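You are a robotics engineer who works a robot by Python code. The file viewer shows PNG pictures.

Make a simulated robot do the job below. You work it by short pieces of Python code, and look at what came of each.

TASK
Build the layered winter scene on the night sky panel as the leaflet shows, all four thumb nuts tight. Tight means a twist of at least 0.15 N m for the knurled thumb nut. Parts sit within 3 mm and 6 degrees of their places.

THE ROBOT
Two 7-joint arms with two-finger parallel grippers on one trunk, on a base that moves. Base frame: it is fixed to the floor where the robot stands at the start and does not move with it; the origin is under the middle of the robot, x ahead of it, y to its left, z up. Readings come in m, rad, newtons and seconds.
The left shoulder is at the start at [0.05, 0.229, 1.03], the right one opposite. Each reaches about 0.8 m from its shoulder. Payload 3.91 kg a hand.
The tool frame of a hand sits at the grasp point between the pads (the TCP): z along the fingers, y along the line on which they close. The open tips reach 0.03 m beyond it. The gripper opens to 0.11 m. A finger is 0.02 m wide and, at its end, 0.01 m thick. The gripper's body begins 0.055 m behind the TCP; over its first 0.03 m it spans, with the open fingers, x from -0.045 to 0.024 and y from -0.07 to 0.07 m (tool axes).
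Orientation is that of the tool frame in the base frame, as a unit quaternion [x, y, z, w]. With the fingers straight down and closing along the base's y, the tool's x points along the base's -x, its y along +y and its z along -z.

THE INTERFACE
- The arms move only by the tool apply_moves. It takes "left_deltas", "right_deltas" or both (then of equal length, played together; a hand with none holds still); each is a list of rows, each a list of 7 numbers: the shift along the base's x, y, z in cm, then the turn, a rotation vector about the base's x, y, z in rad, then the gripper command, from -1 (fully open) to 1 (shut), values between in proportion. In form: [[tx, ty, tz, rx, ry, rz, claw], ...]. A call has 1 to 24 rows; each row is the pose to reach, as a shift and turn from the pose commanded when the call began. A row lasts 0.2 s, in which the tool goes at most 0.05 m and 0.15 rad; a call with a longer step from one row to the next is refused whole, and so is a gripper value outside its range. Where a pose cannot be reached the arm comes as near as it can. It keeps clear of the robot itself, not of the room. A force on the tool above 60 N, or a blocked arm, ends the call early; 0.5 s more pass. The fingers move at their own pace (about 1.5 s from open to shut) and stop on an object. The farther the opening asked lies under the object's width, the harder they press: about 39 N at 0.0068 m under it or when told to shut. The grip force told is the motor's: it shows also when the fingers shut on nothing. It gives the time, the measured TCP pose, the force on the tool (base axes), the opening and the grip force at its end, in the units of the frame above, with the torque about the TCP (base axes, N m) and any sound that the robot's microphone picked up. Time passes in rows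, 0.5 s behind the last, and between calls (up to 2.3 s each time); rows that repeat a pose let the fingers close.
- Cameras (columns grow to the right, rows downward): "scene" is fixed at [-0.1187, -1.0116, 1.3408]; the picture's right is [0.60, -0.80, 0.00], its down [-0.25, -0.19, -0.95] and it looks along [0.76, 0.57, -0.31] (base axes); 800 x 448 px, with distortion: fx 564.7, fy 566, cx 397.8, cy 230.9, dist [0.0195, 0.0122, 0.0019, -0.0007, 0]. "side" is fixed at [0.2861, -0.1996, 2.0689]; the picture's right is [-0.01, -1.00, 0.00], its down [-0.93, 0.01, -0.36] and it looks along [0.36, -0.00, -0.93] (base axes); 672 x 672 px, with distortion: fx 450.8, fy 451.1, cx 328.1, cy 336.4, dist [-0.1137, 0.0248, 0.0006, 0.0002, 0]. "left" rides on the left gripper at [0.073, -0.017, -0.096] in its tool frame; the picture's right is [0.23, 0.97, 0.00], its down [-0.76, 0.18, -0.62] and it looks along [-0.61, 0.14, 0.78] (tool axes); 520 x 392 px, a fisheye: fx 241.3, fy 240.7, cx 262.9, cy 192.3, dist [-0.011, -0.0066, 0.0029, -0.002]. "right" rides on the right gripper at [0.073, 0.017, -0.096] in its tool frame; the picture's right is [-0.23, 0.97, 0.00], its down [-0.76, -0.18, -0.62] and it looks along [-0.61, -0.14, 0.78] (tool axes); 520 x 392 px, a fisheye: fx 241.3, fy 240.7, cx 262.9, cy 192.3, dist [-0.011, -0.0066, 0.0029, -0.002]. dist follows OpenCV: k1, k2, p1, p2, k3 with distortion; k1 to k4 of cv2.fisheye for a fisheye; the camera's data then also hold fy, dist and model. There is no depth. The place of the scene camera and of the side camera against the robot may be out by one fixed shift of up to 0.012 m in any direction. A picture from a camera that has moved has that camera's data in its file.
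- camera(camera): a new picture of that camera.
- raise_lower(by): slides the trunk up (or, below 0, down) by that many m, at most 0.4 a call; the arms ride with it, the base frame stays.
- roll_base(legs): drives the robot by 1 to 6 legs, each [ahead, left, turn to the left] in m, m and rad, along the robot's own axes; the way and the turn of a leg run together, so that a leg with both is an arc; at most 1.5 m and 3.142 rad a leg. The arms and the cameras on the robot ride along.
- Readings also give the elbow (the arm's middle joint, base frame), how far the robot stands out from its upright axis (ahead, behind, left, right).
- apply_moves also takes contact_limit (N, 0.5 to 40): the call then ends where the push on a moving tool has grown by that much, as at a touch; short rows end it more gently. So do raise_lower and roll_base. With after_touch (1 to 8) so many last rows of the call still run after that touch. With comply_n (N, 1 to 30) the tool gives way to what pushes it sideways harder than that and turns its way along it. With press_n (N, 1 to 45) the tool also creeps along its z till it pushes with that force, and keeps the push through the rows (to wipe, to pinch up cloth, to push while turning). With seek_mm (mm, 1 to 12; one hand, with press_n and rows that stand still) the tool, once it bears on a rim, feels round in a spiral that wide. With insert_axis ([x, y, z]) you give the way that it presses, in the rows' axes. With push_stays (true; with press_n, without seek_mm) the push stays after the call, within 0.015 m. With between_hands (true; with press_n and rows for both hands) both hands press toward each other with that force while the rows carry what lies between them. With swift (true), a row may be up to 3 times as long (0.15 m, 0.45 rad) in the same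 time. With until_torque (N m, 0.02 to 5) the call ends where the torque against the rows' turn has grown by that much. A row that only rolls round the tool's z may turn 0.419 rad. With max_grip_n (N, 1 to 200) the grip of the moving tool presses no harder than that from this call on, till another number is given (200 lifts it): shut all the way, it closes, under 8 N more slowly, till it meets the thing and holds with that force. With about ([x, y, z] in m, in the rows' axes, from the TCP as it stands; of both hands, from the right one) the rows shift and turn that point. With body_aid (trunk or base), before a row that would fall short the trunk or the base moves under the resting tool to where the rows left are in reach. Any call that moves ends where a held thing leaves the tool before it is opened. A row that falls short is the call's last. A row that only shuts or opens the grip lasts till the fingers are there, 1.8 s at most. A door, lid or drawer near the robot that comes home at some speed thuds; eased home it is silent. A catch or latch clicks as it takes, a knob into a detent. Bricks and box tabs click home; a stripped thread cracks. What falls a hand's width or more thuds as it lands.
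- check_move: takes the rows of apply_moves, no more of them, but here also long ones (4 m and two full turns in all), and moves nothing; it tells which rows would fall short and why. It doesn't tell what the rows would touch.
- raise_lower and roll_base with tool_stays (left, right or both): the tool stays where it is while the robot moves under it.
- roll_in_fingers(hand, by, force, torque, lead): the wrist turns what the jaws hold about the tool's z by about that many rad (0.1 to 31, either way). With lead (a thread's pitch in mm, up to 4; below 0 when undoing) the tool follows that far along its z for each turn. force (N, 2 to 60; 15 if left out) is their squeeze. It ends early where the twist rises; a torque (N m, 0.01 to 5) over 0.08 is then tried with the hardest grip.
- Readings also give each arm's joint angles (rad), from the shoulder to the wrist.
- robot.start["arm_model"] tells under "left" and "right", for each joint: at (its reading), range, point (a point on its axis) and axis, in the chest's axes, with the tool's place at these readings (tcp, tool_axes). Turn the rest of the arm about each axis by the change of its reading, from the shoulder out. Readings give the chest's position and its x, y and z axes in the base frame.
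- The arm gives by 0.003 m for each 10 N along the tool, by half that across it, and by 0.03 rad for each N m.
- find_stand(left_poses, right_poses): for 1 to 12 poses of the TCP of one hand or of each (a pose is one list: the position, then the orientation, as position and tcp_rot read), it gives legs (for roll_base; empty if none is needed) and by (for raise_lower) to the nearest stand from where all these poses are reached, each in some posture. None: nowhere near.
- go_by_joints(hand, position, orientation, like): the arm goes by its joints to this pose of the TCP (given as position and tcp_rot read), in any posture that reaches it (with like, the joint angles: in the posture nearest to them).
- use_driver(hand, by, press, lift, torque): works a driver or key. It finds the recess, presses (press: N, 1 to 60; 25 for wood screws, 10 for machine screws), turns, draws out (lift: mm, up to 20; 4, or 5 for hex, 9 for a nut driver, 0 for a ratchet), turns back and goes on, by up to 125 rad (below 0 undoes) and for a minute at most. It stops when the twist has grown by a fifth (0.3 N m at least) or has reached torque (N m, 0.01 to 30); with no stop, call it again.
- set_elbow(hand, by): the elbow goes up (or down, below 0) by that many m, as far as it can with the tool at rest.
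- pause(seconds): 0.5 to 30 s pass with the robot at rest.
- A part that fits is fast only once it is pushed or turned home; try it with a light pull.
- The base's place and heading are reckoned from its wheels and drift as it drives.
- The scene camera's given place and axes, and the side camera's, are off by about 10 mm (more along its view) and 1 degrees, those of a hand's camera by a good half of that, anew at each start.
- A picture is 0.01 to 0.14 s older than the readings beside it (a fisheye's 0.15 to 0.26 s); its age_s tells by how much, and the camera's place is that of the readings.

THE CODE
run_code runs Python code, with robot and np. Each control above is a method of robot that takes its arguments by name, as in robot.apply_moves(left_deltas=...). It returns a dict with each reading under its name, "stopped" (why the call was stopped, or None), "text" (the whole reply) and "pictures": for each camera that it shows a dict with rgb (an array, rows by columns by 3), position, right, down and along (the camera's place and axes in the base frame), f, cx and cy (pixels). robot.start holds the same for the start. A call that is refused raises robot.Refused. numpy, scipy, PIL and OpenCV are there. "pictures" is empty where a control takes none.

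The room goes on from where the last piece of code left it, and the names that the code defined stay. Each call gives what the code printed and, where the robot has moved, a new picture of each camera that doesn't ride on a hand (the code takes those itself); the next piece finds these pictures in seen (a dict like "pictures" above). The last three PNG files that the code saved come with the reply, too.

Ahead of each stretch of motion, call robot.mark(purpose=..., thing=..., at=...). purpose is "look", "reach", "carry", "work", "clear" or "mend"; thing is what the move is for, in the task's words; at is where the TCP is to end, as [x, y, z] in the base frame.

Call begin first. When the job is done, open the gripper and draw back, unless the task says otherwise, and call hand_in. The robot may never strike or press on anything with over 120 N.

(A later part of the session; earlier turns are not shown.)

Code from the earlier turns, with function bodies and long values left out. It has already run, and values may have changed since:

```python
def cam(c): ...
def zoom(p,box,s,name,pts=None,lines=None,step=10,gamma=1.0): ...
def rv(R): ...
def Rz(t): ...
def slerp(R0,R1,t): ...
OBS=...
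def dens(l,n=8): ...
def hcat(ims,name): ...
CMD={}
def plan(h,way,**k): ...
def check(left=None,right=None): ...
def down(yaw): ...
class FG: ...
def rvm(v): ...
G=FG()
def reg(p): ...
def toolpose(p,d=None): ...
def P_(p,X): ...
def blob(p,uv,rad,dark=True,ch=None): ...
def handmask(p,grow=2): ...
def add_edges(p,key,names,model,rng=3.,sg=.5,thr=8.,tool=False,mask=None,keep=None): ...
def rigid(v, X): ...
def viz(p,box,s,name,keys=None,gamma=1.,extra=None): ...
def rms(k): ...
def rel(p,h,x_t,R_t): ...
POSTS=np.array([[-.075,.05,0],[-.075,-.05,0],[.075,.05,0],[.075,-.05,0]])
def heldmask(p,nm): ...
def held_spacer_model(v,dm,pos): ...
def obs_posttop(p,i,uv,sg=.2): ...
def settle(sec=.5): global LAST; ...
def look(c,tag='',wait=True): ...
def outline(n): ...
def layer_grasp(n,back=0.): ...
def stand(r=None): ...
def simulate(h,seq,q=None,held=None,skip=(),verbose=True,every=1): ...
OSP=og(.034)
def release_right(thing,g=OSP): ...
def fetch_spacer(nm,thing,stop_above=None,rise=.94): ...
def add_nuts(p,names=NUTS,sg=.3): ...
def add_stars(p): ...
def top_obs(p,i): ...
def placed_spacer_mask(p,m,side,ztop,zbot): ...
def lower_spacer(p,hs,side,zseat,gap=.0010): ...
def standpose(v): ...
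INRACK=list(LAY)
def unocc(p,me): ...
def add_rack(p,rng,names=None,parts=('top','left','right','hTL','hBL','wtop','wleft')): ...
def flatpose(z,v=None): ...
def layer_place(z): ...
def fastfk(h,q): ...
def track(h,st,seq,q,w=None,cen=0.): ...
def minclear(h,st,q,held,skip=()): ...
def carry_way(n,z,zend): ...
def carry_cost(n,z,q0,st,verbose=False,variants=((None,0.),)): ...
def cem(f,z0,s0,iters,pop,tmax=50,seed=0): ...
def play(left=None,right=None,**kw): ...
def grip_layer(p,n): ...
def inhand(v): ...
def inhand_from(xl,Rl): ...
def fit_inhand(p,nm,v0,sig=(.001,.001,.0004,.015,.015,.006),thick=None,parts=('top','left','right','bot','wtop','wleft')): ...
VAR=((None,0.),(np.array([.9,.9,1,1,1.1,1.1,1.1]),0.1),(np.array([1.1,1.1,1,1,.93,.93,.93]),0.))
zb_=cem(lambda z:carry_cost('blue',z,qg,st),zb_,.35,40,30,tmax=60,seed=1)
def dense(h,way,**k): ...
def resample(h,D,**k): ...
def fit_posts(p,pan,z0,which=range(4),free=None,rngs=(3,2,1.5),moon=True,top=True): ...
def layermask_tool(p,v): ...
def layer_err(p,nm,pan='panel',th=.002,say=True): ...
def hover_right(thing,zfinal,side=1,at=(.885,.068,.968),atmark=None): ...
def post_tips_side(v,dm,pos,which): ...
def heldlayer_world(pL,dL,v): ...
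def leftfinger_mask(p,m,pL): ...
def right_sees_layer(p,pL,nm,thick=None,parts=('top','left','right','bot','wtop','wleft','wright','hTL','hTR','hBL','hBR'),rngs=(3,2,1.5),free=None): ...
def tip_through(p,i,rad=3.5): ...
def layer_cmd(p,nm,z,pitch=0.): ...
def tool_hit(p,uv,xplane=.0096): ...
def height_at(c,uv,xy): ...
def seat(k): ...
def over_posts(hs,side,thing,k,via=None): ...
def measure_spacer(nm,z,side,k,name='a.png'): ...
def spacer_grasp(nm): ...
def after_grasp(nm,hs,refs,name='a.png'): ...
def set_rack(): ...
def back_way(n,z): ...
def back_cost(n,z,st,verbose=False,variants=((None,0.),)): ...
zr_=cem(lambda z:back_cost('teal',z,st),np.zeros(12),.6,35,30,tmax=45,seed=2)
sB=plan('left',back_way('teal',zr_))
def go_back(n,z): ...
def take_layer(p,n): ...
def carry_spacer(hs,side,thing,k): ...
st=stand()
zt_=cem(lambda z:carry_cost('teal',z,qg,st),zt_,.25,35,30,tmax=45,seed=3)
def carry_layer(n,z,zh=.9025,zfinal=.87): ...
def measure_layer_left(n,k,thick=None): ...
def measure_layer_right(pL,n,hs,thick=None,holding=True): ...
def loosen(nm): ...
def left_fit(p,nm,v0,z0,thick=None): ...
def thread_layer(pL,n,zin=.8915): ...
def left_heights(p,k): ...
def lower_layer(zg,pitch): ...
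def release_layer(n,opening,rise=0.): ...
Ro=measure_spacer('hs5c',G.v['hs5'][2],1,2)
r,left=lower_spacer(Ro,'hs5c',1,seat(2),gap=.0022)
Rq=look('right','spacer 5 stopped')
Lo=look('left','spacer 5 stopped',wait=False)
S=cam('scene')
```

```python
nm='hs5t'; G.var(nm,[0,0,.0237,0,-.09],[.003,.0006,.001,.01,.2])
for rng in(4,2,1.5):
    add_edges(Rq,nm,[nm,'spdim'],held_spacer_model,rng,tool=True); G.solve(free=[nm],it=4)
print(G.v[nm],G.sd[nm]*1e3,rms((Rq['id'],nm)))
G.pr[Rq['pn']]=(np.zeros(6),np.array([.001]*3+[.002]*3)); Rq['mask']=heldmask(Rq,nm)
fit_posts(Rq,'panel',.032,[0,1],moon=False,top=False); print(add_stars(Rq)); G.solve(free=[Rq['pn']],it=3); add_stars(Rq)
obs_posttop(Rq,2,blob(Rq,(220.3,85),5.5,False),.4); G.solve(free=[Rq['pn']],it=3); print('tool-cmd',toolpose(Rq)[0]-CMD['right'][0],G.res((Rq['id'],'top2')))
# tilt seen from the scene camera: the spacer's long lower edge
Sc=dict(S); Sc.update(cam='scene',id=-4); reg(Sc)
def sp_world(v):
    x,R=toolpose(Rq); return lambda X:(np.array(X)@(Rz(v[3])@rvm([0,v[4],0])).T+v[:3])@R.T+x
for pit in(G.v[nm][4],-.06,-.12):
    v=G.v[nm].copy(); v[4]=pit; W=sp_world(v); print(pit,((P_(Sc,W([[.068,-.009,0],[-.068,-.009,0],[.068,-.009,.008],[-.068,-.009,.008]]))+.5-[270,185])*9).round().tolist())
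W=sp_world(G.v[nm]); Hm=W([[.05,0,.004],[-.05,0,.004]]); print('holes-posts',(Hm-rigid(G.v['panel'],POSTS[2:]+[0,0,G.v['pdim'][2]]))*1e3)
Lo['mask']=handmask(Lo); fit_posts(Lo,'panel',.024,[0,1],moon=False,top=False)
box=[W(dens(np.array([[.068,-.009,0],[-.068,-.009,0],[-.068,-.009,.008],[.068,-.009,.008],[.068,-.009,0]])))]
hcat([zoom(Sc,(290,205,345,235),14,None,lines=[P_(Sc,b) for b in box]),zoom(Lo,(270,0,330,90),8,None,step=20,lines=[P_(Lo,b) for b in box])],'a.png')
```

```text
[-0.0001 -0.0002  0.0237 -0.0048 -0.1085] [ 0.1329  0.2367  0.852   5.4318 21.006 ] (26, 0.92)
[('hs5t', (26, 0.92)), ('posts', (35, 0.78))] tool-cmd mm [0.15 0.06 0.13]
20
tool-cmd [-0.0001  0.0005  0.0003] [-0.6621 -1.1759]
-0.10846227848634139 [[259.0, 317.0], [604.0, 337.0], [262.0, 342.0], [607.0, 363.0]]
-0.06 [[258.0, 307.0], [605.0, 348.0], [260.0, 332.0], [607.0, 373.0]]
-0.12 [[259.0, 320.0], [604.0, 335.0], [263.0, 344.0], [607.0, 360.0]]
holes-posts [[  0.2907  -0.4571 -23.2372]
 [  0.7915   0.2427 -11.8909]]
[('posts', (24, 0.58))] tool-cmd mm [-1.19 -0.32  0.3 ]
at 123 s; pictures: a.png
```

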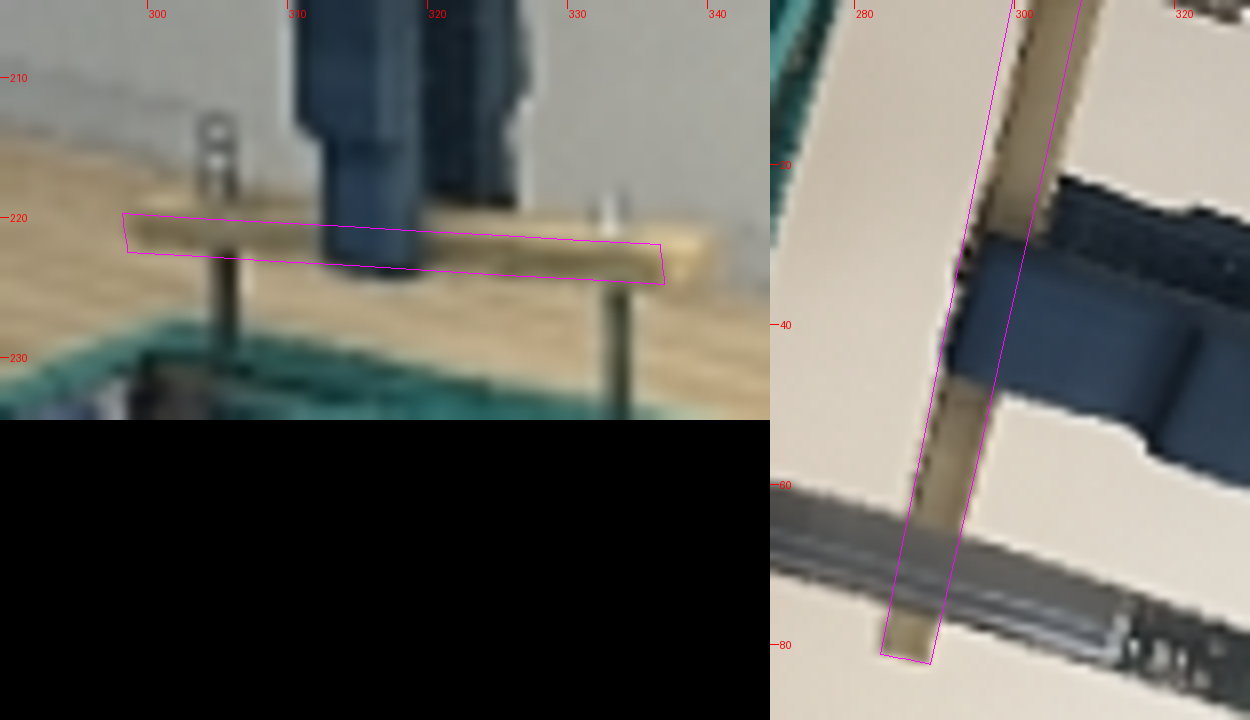

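```python
def spacer_target(hs,side,zbot,pan='panel'):
    v=G.v[pan]; c=rigid(v,np.array([side*.075,0,0])); c[2]=zbot+.008
    Rs=down(v[3]+np.pi/2); Rt=Rs@(Rz(hs[3])@rvm([0,hs[4] if abs(hs[4])>.02 else 0,0])).T; return c-Rt@hs[:3],Rt
hs=G.v['hs5t'].copy(); hs[4]=-.10; hs[3]=-.003
zc=W([[0,0,.008]])[0][2]
x1,R1_=rel(Rq,'right',*spacer_target(hs,1,zc-.002)); x2,R2_=rel(Rq,'right',*spacer_target(hs,1,seat(2)+.0032))
p0,R0=CMD['right']; print((x1-p0)*1e3,rv(R1_@R0.T),(x2-x1)*1e3)
rows=[(p0+(x1-p0)*t,slerp(R0,R1_,t),1.) for t in(.33,.67,1)]+[(x1+(x2-x1)*t,R2_,1.) for t in(.33,.67,1)]
print(check(right=rows))
robot.mark(purpose='mend',thing='fifth spacer, tilted on the far posts',at=[float(v) for v in x2])
r=play(right=rows,contact_limit=4); print('left to go',(CMD['right'][0]-x2)*1e3)
Lo=look('left','spacer 5 down'); print(LAST['right_mean force'],LAST['right_wrist_torque'])
S=cam('scene'); hcat([zoom(S,(270,185,350,265),9,None),zoom(Lo,(250,0,370,100),7,None,step=20)],'b.png')
```

```text
[-0.2234 -2.8246 -2.0598] [ 0.1046  0.0114 -0.004 ] [  0.       0.     -20.9517]
every row is in reach
t 124.7 stopped None chest z 1.1404
  right [0.9517 0.0611 0.8816] err mm [-0.5 -0.4 -0.2] mrad [ 2.5 -0.6 -0.3] F [0.2, 0.7, -0.3] T [-0.01, -0.03, 0.03] open 0.0171 18.9 
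     q [1.541, 0.188, -1.801, 0.857, -1.353, 1.311, -0.883] elb [0.732, -0.1544, 1.1268]
  * right joints allow a turn about the tool's z of [4.014, -2.094]
left to go [0. 0. 0.]
[-0.08, 0.08, 0.06] [0.02, -0.02, 0.0]
at 125 s; pictures: scene, side, b.png
```

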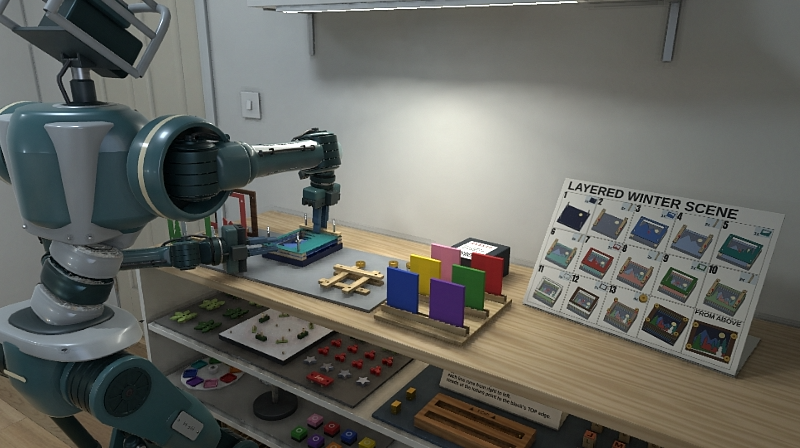

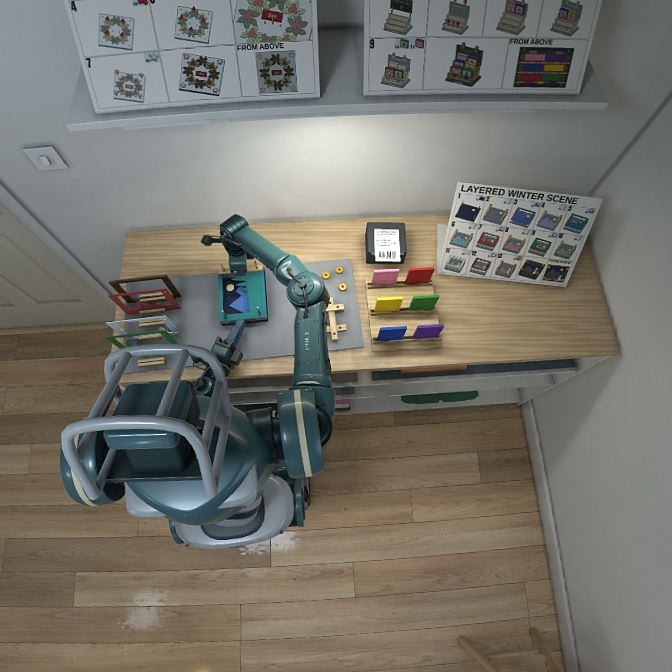

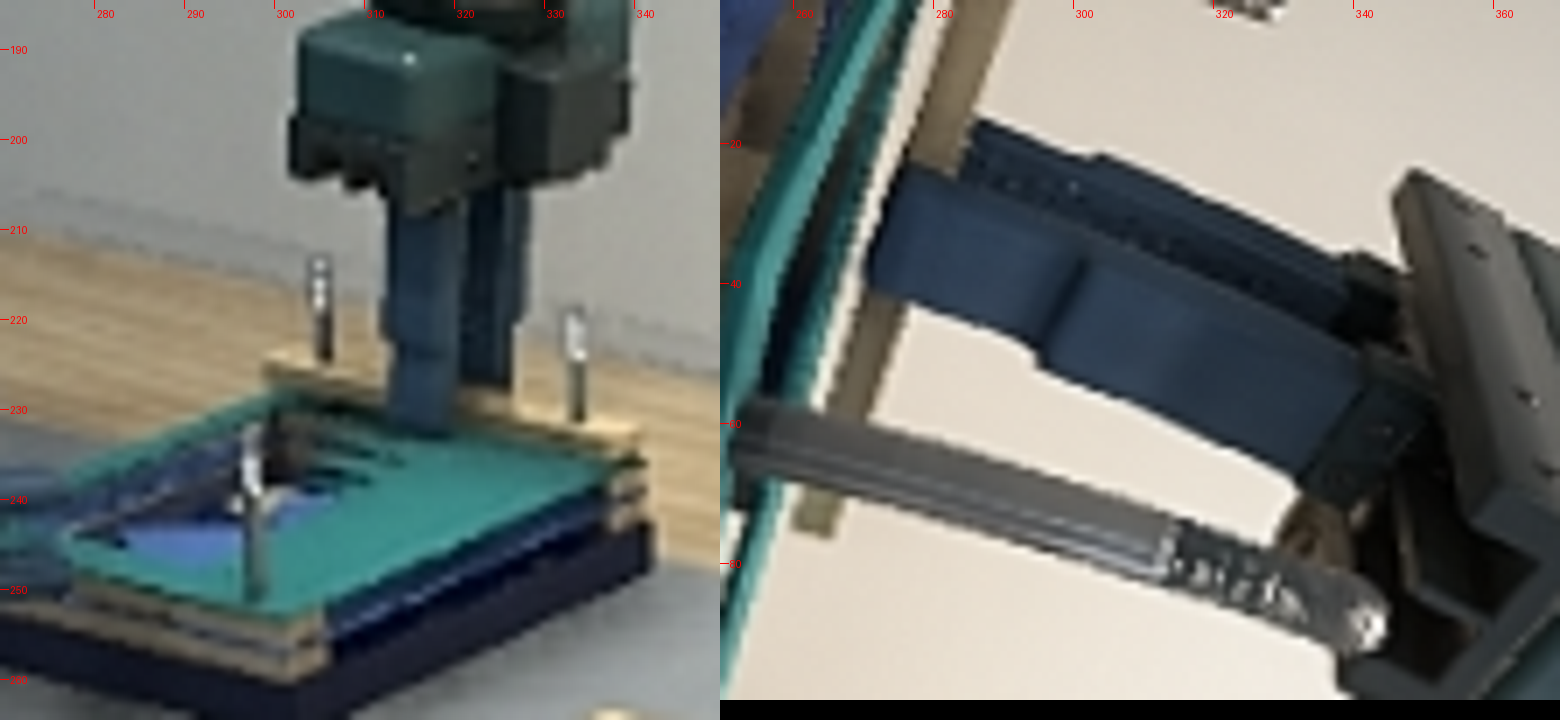

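```python
def spacer_grasp(nm):
    v=G.v[nm]; return v[:3]+[0,0,.0238],down(v[3])
robot.mark(purpose='clear',thing='fifth spacer',at=[float(v) for v in CMD['right'][0]])
play(right=[(CMD['right'][0],CMD['right'][1],OSP)],max_grip_n=200)
fetch_spacer('s6','sixth spacer')
Rp_=after_grasp('s6','hs6',['s7','s8','s9'])
Lo=look('left','spacer 5 released',wait=False); zoom(Lo,(200,0,370,120),6,'b.png',step=20)
OBS['rhand']=(np.array([.83,-.16,1.0]),Rz(.11),np.array([.07,.08,.15]))
st=stand()
zr2=cem(lambda z:back_cost('red',z,st),zr_,.5,40,30,tmax=45,seed=2); print(zr2); back_cost('red',zr2,st,True,VAR)
sB=plan('left',back_way('red',zr2)); qs=simulate('left',sB,every=2); print(check(left=sB))
```

```text
t 125.8 stopped None chest z 1.1404
  right [0.9516 0.0613 0.8821] err mm [-0.6 -0.2  0.3] mrad [ 2.5 -0.6 -0.3] F [0.2, -0.8, -0.1] T [0.01, -0.01, -0.02] open 0.034 0.1 
     q [1.541, 0.188, -1.801, 0.857, -1.353, 1.311, -0.881] elb [0.732, -0.1544, 1.1268]
  * left_mean force [-0.03, 0.17, -0.12]
  * right_mean force [-0.19, 0.22, -0.21]
  * right joints allow a turn about the tool's z of [4.014, -2.094]
t 129.4 stopped None chest z 1.1377
  right [ 0.8283 -0.1797  0.8556] err mm [-0.9  1.2  0.6] mrad [ 5.8 -2.5  1.7] F [0.2, -0.3, -0.1] T [0.0, -0.01, 0.01] open 0.0169 38.7 
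     q [1.662, 1.031, -1.986, 1.782, -1.593, 1.223, -0.794] elb [0.6332, -0.3897, 1.1445]
  * left_mean force [-0.19, -0.01, 0.31]
  * right_mean force [-0.07, 0.25, -0.12]
  * right joints allow a turn about the tool's z of [3.665, -2.094]
in tool [0.0005 0.0013 0.0248] tool-cmd [-0.0014 -0.0007  0.001 ] 0.0168 39.3
hs6 [ 0.0007  0.0001  0.0249  0.0011 -0.0007] [0.1 0.1 0.4 2.4 3.9] (27, 0.47)
iters 40 best 6.585667500742121 sg 0.06224635756098384
[ 0.0212 -2.3353  0.2645 -0.143   0.2726  0.396   0.2438  1.8816 -0.0947 -0.2168  0.2888  0.4729]
rows 23 L 0.66 rot 2.15 clear 0.031 marg 0.23 elbow [0.533 0.548 1.095] dq 0.22 [ 1.39  0.89 -1.77  0.8  -0.36  1.52 -1.92]
rows 23 L 0.66 rot 2.15 clear 0.031 marg 0.23 elbow [0.536 0.547 1.105] dq 0.35 [ 1.45  0.88 -1.91  0.8  -0.26  1.51 -1.96]
rows 23 L 0.66 rot 2.15 clear 0.031 marg 0.23 elbow [0.529 0.549 1.086] dq 0.22 [ 1.33  0.89 -1.63  0.8  -0.45  1.54 -1.88]
0 [0.753 0.059 0.885] [ 0.28  0.34 -1.17  1.99 -0.88 -0.76 -0.32] 0.0 [0.44 0.39 0.85] [(0.009, 'fing', 'panel'), (0.011, 'body', 'table')]
2 [0.763 0.06  0.96 ] [ 0.43  0.33 -1.15  2.15 -0.6  -0.91 -0.55] 0.0 [0.48 0.39 0.87] [(0.032, 'cam', 'rack'), (0.042, 'fore', 'torso')]
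4 [0.774 0.06  1.027] [ 0.68  0.38 -1.15  2.23 -0.31 -0.97 -0.77] 0.0 [0.54 0.42 0.91] [(0.053, 'elbow', 'table'), (0.063, 'cam', 'rack')]
6 [0.784 0.106 1.061] [ 0.88  0.63 -1.14  2.28 -0.03 -0.76 -0.91] 0.0 [0.54 0.49 0.98] [(0.063, 'body', 'rack'), (0.078, 'wrist', 'rack')]
8 [0.793 0.184 1.066] [ 1.01  0.98 -1.18  2.24  0.17 -0.34 -1.03] 0.0001 [0.49 0.56 1.04] [(0.038, 'body', 'rack'), (0.068, 'wrist', 'rack')]
10 [0.801 0.263 1.064] [ 1.34  1.22 -1.52  2.09  0.28  0.11 -1.13] 0.0 [0.44 0.59 1.11] [(0.036, 'body', 'rack'), (0.068, 'wrist', 'rack')]
12 [0.808 0.341 1.062] [ 1.62  1.29 -1.81  1.86  0.1   0.52 -1.05] 0.0 [0.42 0.6  1.14] [(0.039, 'body', 'rack'), (0.076, 'wrist', 'rack')]
14 [0.815 0.411 1.053] [ 1.64  1.26 -1.83  1.54 -0.02  0.92 -1.13] 0.0 [0.43 0.6  1.14] [(0.077, 'body', 'rack'), (0.085, 'fing', 'rack')]
16 [0.819 0.446 1.037] [ 1.62  1.17 -1.82  1.28 -0.1   1.2  -1.3 ] 0.0 [0.46 0.59 1.14] [(0.07, 'fing', 'rack'), (0.103, 'body', 'rack')]
18 [0.821 0.457 1.017] [ 1.59  1.08 -1.82  1.12 -0.19  1.37 -1.49] 0.0 [0.49 0.58 1.14] [(0.053, 'fing', 'rack'), (0.105, 'body', 'rack')]
20 [0.822 0.465 0.995] [ 1.58  0.99 -1.83  0.98 -0.29  1.5  -1.69] 0.0 [0.51 0.57 1.13] [(0.036, 'fing', 'rack'), (0.113, 'body', 'rack')]
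22 [0.823 0.469 0.929] [ 1.46  0.9  -1.84  0.84 -0.32  1.52 -1.9 ] 0.0 [0.53 0.55 1.11] [(0.021, 'fing', 'rack'), (0.09, 'body', 'rack')]
23 [0.823 0.469 0.911] [ 1.42  0.88 -1.84  0.8  -0.31  1.52 -1.94] 0.0 [0.53 0.55 1.1 ] [(0.021, 'fing', 'rack'), (0.084, 'fing', 'table')]
every row is in reach
at 130 s; pictures: scene, side, a.png, b.png
```

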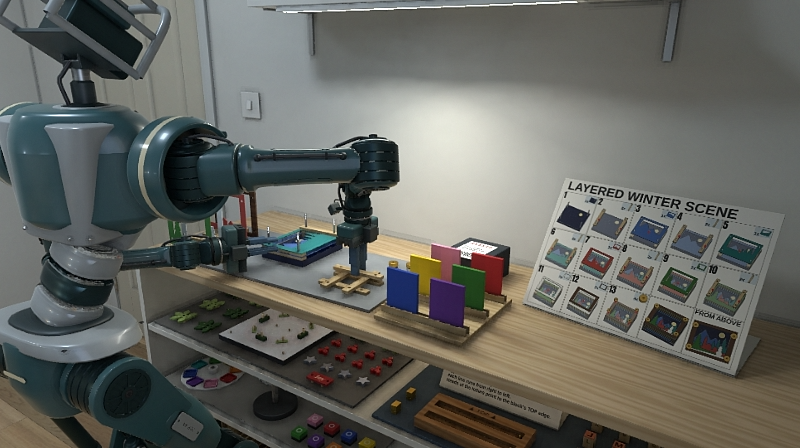

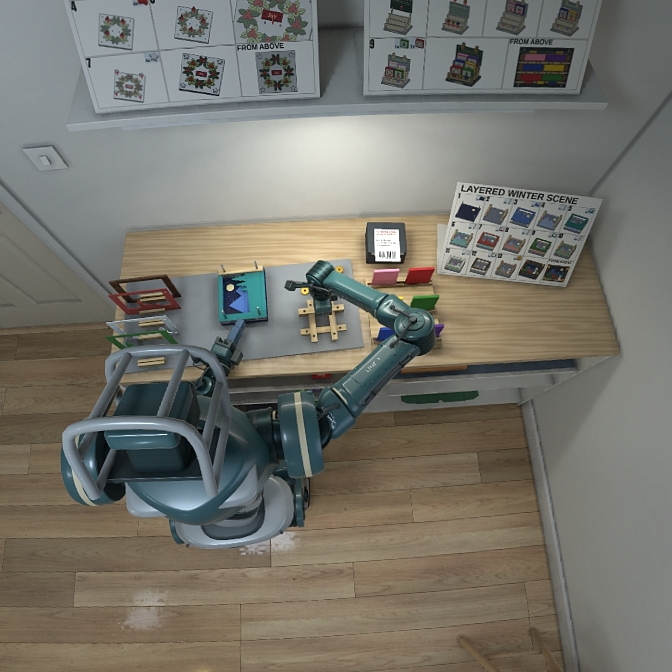

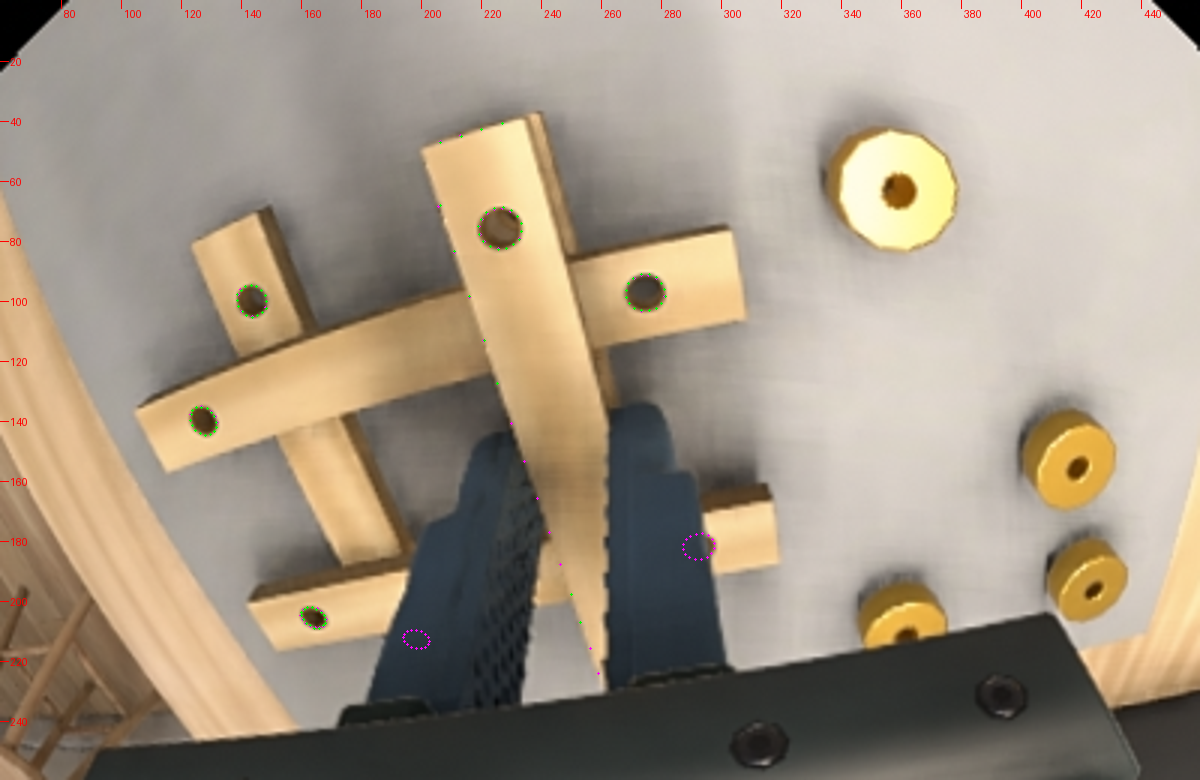

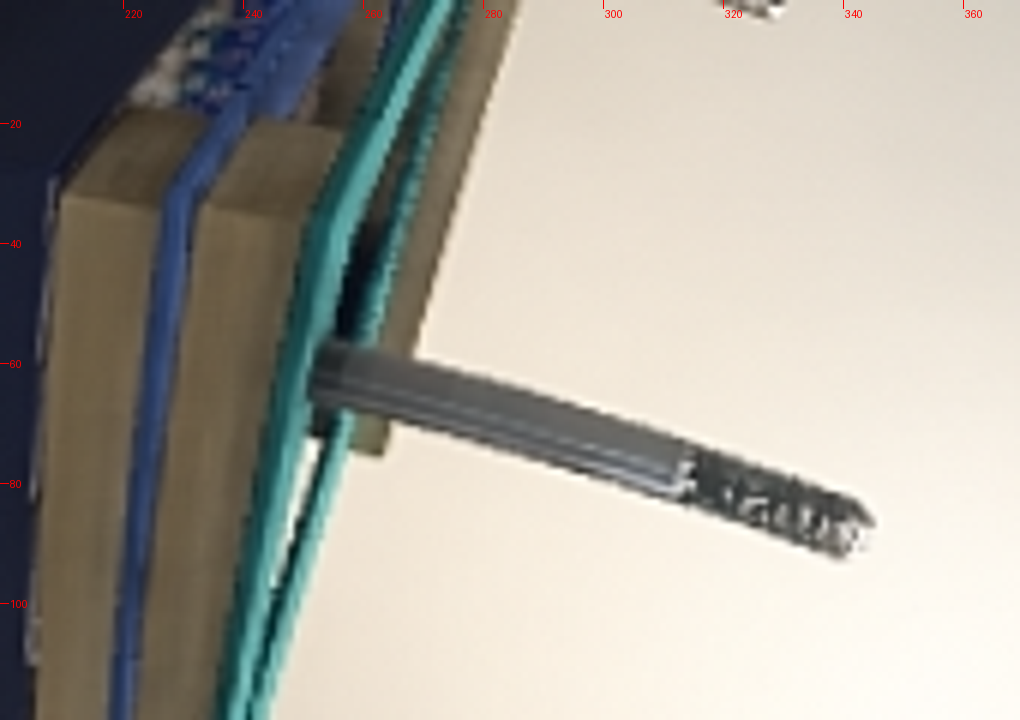

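```python
Lp=go_back('red',zr2)
import shutil; shutil.copy('a.png','c.png')
carry_spacer('hs6',-1,'sixth spacer onto the near posts',2)
Rr_=measure_spacer('hs6b',G.v['hs6'][2],-1,2)
```

```text
model [ 1.38  0.89 -1.76  0.8  -0.36  1.52 -1.92] 24
t 135.2 stopped None chest z 1.1395
  left [0.8235 0.4667 0.9112] err mm [ 0.3 -2.   0.1] mrad [ 2.9 -2.9 -6.1] F [-0.4, 1.0, -0.1] T [0.0, 0.02, 0.01] open 0.0237 0.0 
     q [1.34, 0.897, -1.667, 0.82, -0.428, 1.525, -1.894] elb [0.5282, 0.5478, 1.0892]
  * left joints allow a turn about the tool's z of [1.222, -5.061]
[('Lgreen', (72, 0.69)), ('Lwhite', (79, 0.98)), ('Lred', (23, 0.72)), ('Lbrown', (16, 0.45))] [ 0.8378  0.335   0.8076  0.1064 -0.0018] [0.09 0.12 0.14 0.86 0.79 0.78]
edge middle in tool [-0.0051 -0.001   0.0588] normal [0.0004 1.     0.0002] tool-cmd [-0.0009 -0.0006 -0.0007]
t 138.2 stopped None chest z 1.139
  right [0.8017 0.0489 0.9319] err mm [-0.7  0.  -0.5] mrad [1.3 1.5 2.7] F [-0.5, -0.8, -0.7] T [0.02, 0.02, -0.02] open 0.0168 38.9 
     q [1.742, 0.445, -1.836, 1.703, -1.438, 1.361, -0.307] elb [0.7203, -0.2335, 1.1842]
  * right joints allow a turn about the tool's z of [3.316, -2.618]
hs6b [ 0.0006  0.      0.025   0.0014 -0.0009] [0.1 0.1 0.4 2.3 3.9] (28, 0.62)
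[('hs6b', (28, 0.62)), ('posts', (40, 0.3))] tool-cmd mm [-0.77  0.43 -0.06]
stars 18 sd [0.12 0.13 0.23 1.06 1.13 0.62] posts (40, 0.3)
hole-post mm [[-0.98, 0.41, 5.52], [-0.8, 0.42, 5.48]]
pred tip [[231.7051  71.5976]]
at 139 s; pictures: scene, side, c.png, a.png
```

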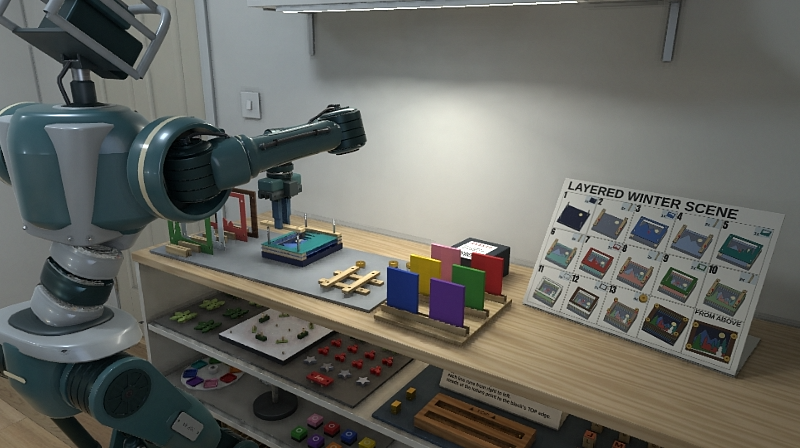

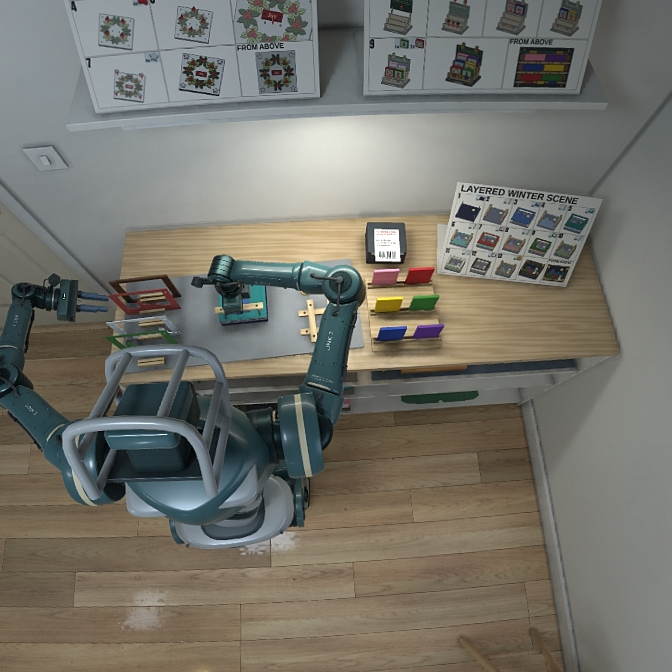

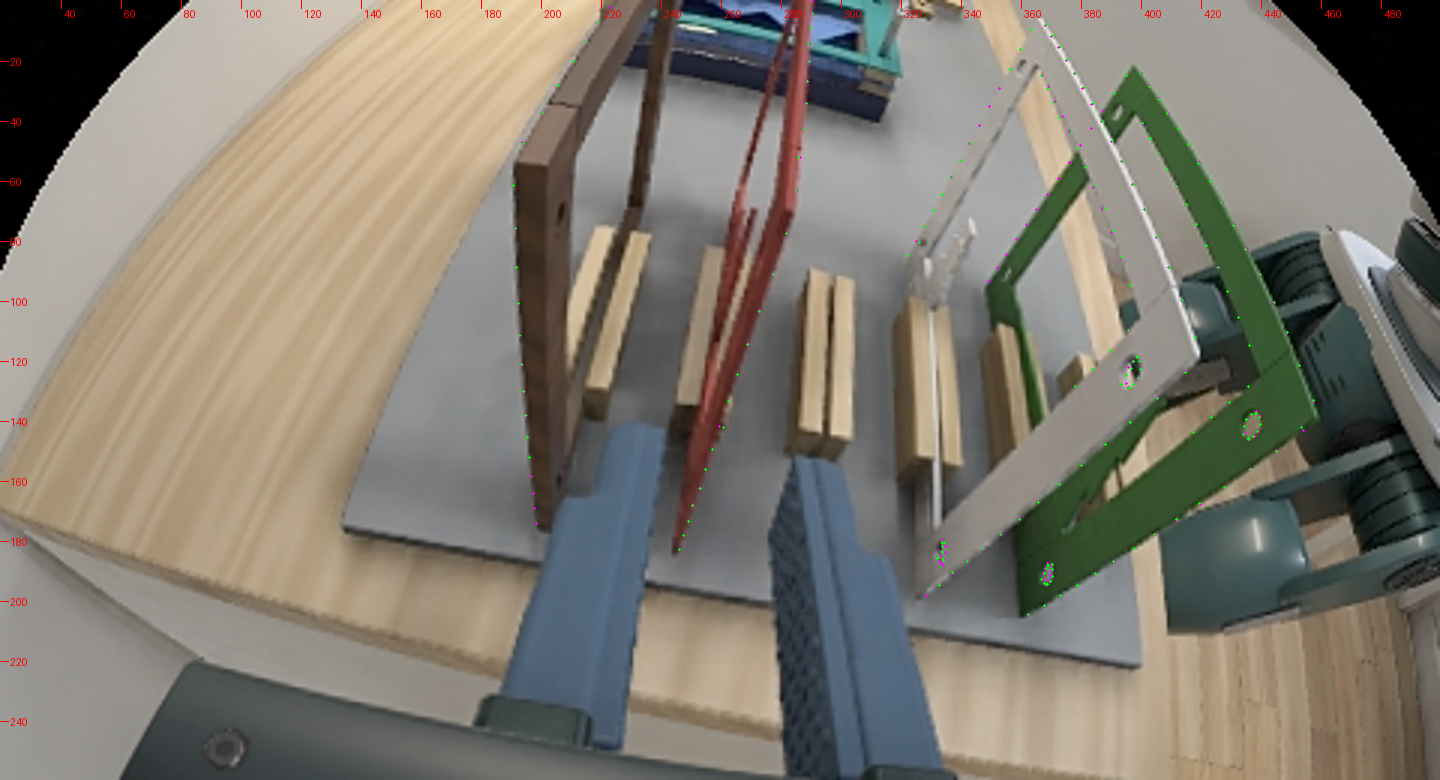

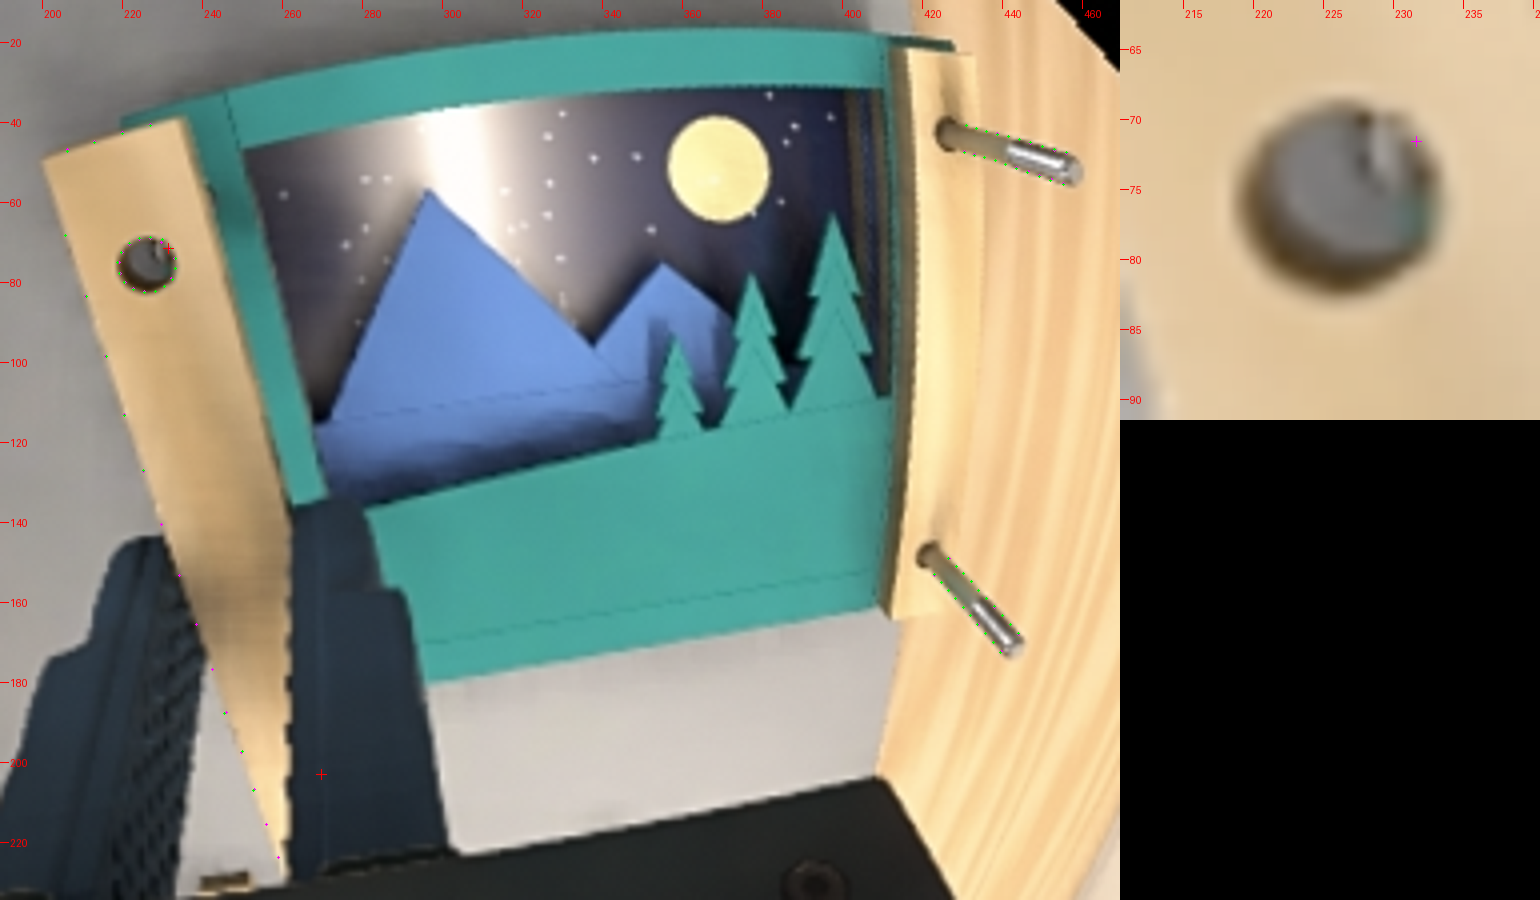

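```python
import inspect
r,left=lower_spacer(Rr_,'hs6b',-1,seat(2),gap=.0022); assert left<.003
release_right('sixth spacer'); fetch_spacer('s7','seventh spacer'); Rs7=after_grasp('s7','hs7',['s8','s9','s10'])
print(CMD['right'][0])
```

```text
t 141.4 stopped None chest z 1.139
  right [0.8038 0.0503 0.8821] err mm [0.5 1.8 0.7] mrad [3.9 4.  4.5] F [0.0, 0.2, -0.4] T [-0.01, 0.03, 0.02] open 0.0168 39.2 
     q [1.649, 0.429, -1.883, 1.677, -1.524, 1.283, -0.302] elb [0.7256, -0.2319, 1.157]
  * right joints allow a turn about the tool's z of [3.316, -2.618]
left to go mm 0.0
t 141.9 stopped None chest z 1.139
  right [0.8039 0.0504 0.882 ] err mm [0.6 1.9 0.6] mrad [ 4.   1.2 -5.4] F [-0.1, -0.5, -0.8] T [-0.01, 0.03, -0.01] open 0.0337 0.1 
     q [1.649, 0.429, -1.883, 1.676, -1.524, 1.283, -0.293] elb [0.7256, -0.2319, 1.157]
  * left_mean force [-0.08, -0.01, -0.16]
  * right_mean force [0.02, -0.4, 0.04]
  * right joints allow a turn about the tool's z of [3.316, -2.618]
t 146.7 stopped None chest z 1.1413
  right [ 0.7948 -0.153   0.8469] err mm [-0.9  1.   0.3] mrad [ 3.7  6.2 -1.8] F [0.2, 0.3, 0.9] T [-0.01, 0.01, 0.01] open 0.017 39.1 
     q [1.602, 1.025, -1.95, 1.908, -1.669, 1.23, -2.213] elb [0.636, -0.386, 1.1387]
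  * left_mean force [0.3, -0.05, -0.26]
  * right_mean force [-0.07, 0.03, -0.35]
  * right joints allow a turn about the tool's z of [5.236, -0.698]
in tool [-0.0014 -0.      0.0241] tool-cmd [-0.0013 -0.0002  0.0003] 0.017 38.9
hs7 [-0.0014  0.      0.0242  0.0008 -0.0008] [0.1 0.1 0.4 2.3 3.9] (28, 0.66)
[ 0.7957 -0.154   0.8466]
at 147 s; pictures: scene, side, a.png
```

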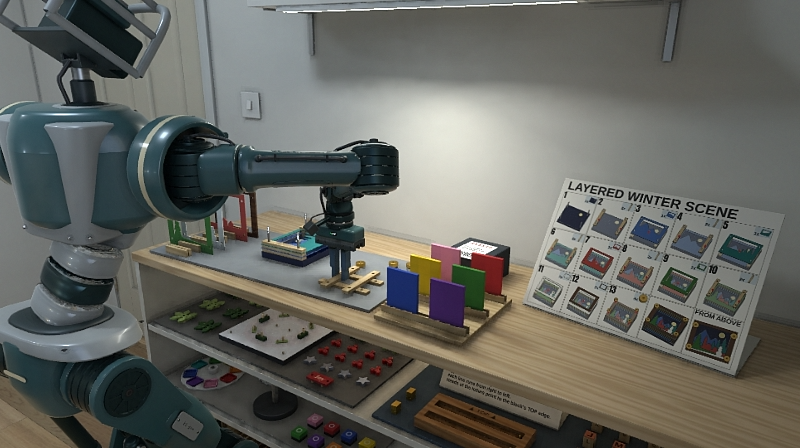

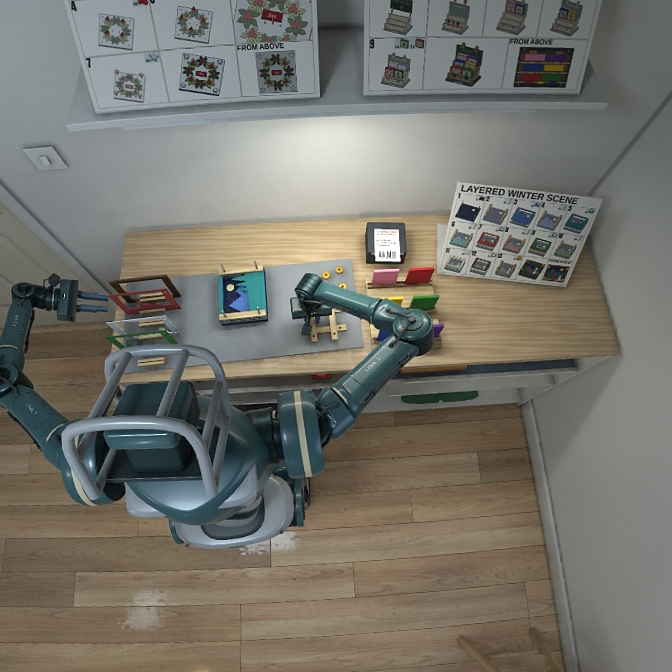

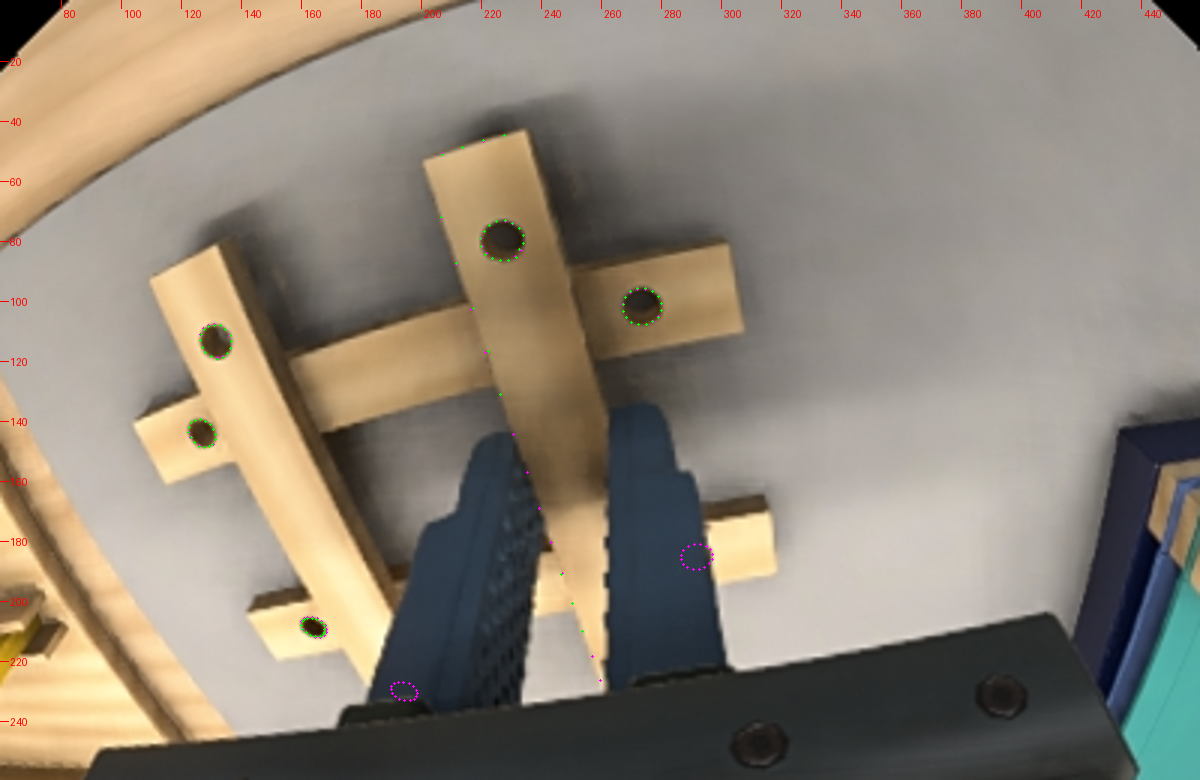

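```python
zoom(seen['scene'],(240,205,350,285),9,'a.png')
print(OBS['rhand'])
OBS['rhand']=(np.array([.80,-.16,1.0]),Rz(.11),np.array([.07,.08,.15]))
print(zb_.round(2),zt_.round(2),LAST['left_joint angles'])
Lp=look('left','before red',wait=False)
for rng in(3,2,1.5):
    add_rack(Lp,rng); G.solve(free=[Lp['pn']]+(['L'+k for k in INRACK] if rng<3 else []),it=3)
print([(k,rms((Lp['id'],k))) for k in Lp['meas']],G.v['Lred'])
x,R=toolpose(Lp); xl,Rl=standpose(G.v['Lred']); print('edge middle in tool',R.T@(xl+Rl@[-.085,0,0]-x),'normal',R.T@Rl[:,2],'tool-cmd',x-CMD['left'][0])
viz(Lp,(20,0,500,260),3,'b.png',gamma=.8)
```

```text
(array([ 0.83, -0.16,  1.  ]), array([[ 0.994 , -0.1098,  0.    ],
       [ 0.1098,  0.994 ,  0.    ],
       [ 0.    ,  0.    ,  1.    ]]), array([0.07, 0.08, 0.15]))
[ 0.15  0.63  0.26  0.14 -0.03 -0.65  0.43 -2.57  0.06 -0.56  0.75  0.75] [ 0.65 -0.78  0.43 -0.45  0.   -0.17  0.4  -2.53  0.31 -1.21  0.59  0.93] [1.34, 0.897, -1.669, 0.82, -0.429, 1.524, -1.894]
[('Lgreen', (72, 0.65)), ('Lwhite', (78, 0.94)), ('Lred', (23, 0.72)), ('Lbrown', (16, 0.58))] [ 0.8378  0.335   0.8076  0.1061 -0.0018]
edge middle in tool [-0.0056 -0.001   0.0589] normal [ 0.0002  1.     -0.    ] tool-cmd [-0.0008 -0.0007 -0.0002]
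at 147 s; pictures: a.png, b.png
```

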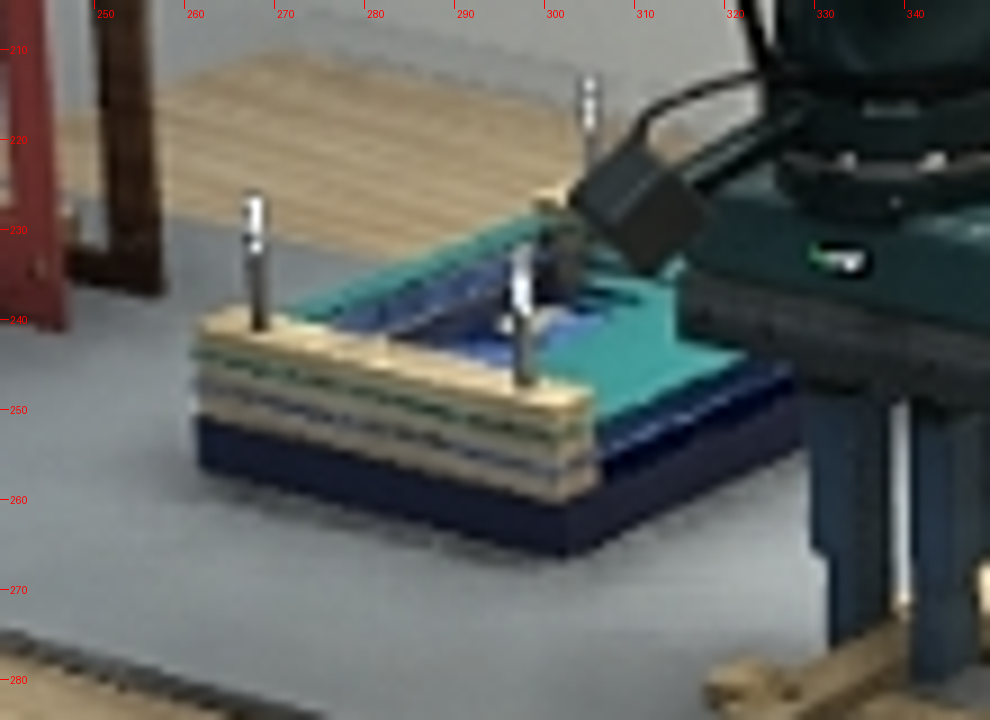

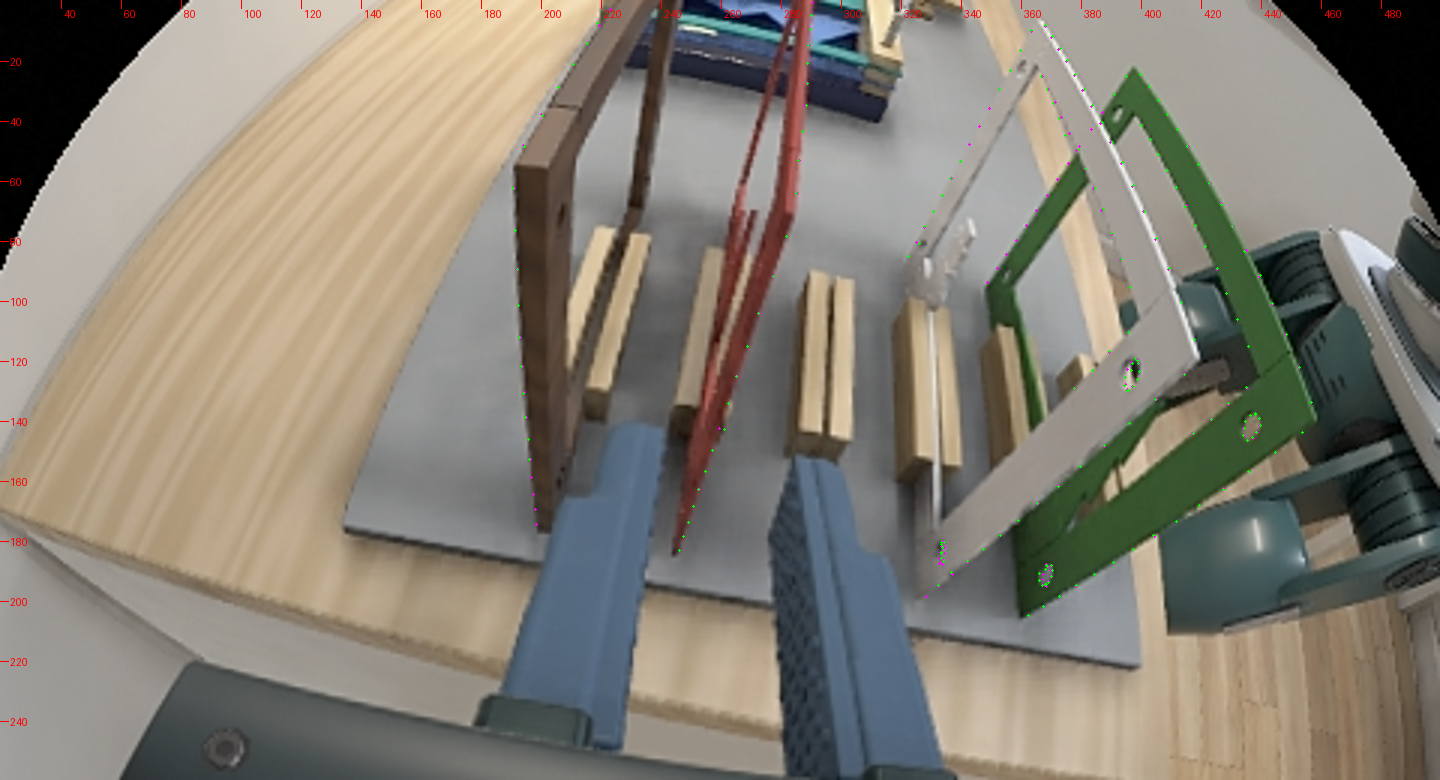

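```python
robot.mark(purpose='reach',thing='red layer',at=[float(v) for v in layer_grasp('red')[0]])
q=take_layer(Lp,'red')
viz(q,(20,0,500,260),3,'a.png',gamma=.8)
st=stand(); qg=np.array(LAST['left_joint angles'])
print(carry_cost('red',zb_,qg,st,True),carry_cost('red',zt_,qg,st,True))
zred=cem(lambda z:carry_cost('red',z,qg,st),zb_,.35,40,30,tmax=45)
carry_cost('red',zred,qg,st,True,VAR); print(zred.round(2))
```

```text
t 149.0 stopped None chest z 1.1413
  left [0.8273 0.434  0.892 ] err mm [-0.6 -0.4 -0.1] mrad [ 4.  -4.5 -3.5] F [0.1, -0.5, 0.0] T [-0.01, 0.06, -0.06] open 0.0009 39.2 
     q [1.299, 0.885, -1.655, 0.911, -0.429, 1.417, -1.88] elb [0.5293, 0.5482, 1.0818]
  * left_mean force [0.05, 0.08, 0.18]
  * right_mean force [0.2, -0.12, 0.19]
  * left joints allow a turn about the tool's z of [1.222, -5.061]
[-0.38, 0.15, -0.01] [0.04, 0.06, -0.04] 0.0009 38.9
in hand from rack [-0.0001  0.0002  0.0002 -0.002   0.0027 -0.0017] [('Lgreen', (68, 0.56)), ('Lwhite', (80, 0.85)), ('Lbrown', (19, 0.7))]
rows 24 L 0.65 rot 2.15 clear 0.012 marg 0.36 elbow [0.433 0.38  0.852] dq 0.21 [ 0.25  0.3  -1.05  1.94 -0.88 -0.62 -0.39]
rows 25 L 0.661 rot 2.19 clear -0.045 marg 0.29 elbow [0.344 0.274 0.832] dq 0.19 [-0.11 -0.02 -0.65  1.94 -0.36 -0.31 -1.31]
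9.07446030391688 25.399821162051666
iters 40 best 8.136414390434602 sg 0.04730297632631917
rows 23 L 0.628 rot 2.19 clear 0.017 marg 0.3 elbow [0.46  0.399 0.867] dq 0.22 [ 0.37  0.35 -1.18  1.94 -0.89 -0.72 -0.26]
rows 23 L 0.628 rot 2.19 clear 0.017 marg 0.3 elbow [0.487 0.413 0.885] dq 0.23 [ 0.49  0.39 -1.31  1.94 -0.89 -0.82 -0.15]
rows 23 L 0.628 rot 2.19 clear 0.017 marg 0.3 elbow [0.439 0.385 0.855] dq 0.22 [ 0.28  0.31 -1.08  1.94 -0.88 -0.65 -0.36]
[ 0.35  0.3   0.13  0.15  0.1  -0.7   0.   -2.45 -0.17 -0.45  0.79  0.81]
at 150 s; pictures: scene, side, a.png
```

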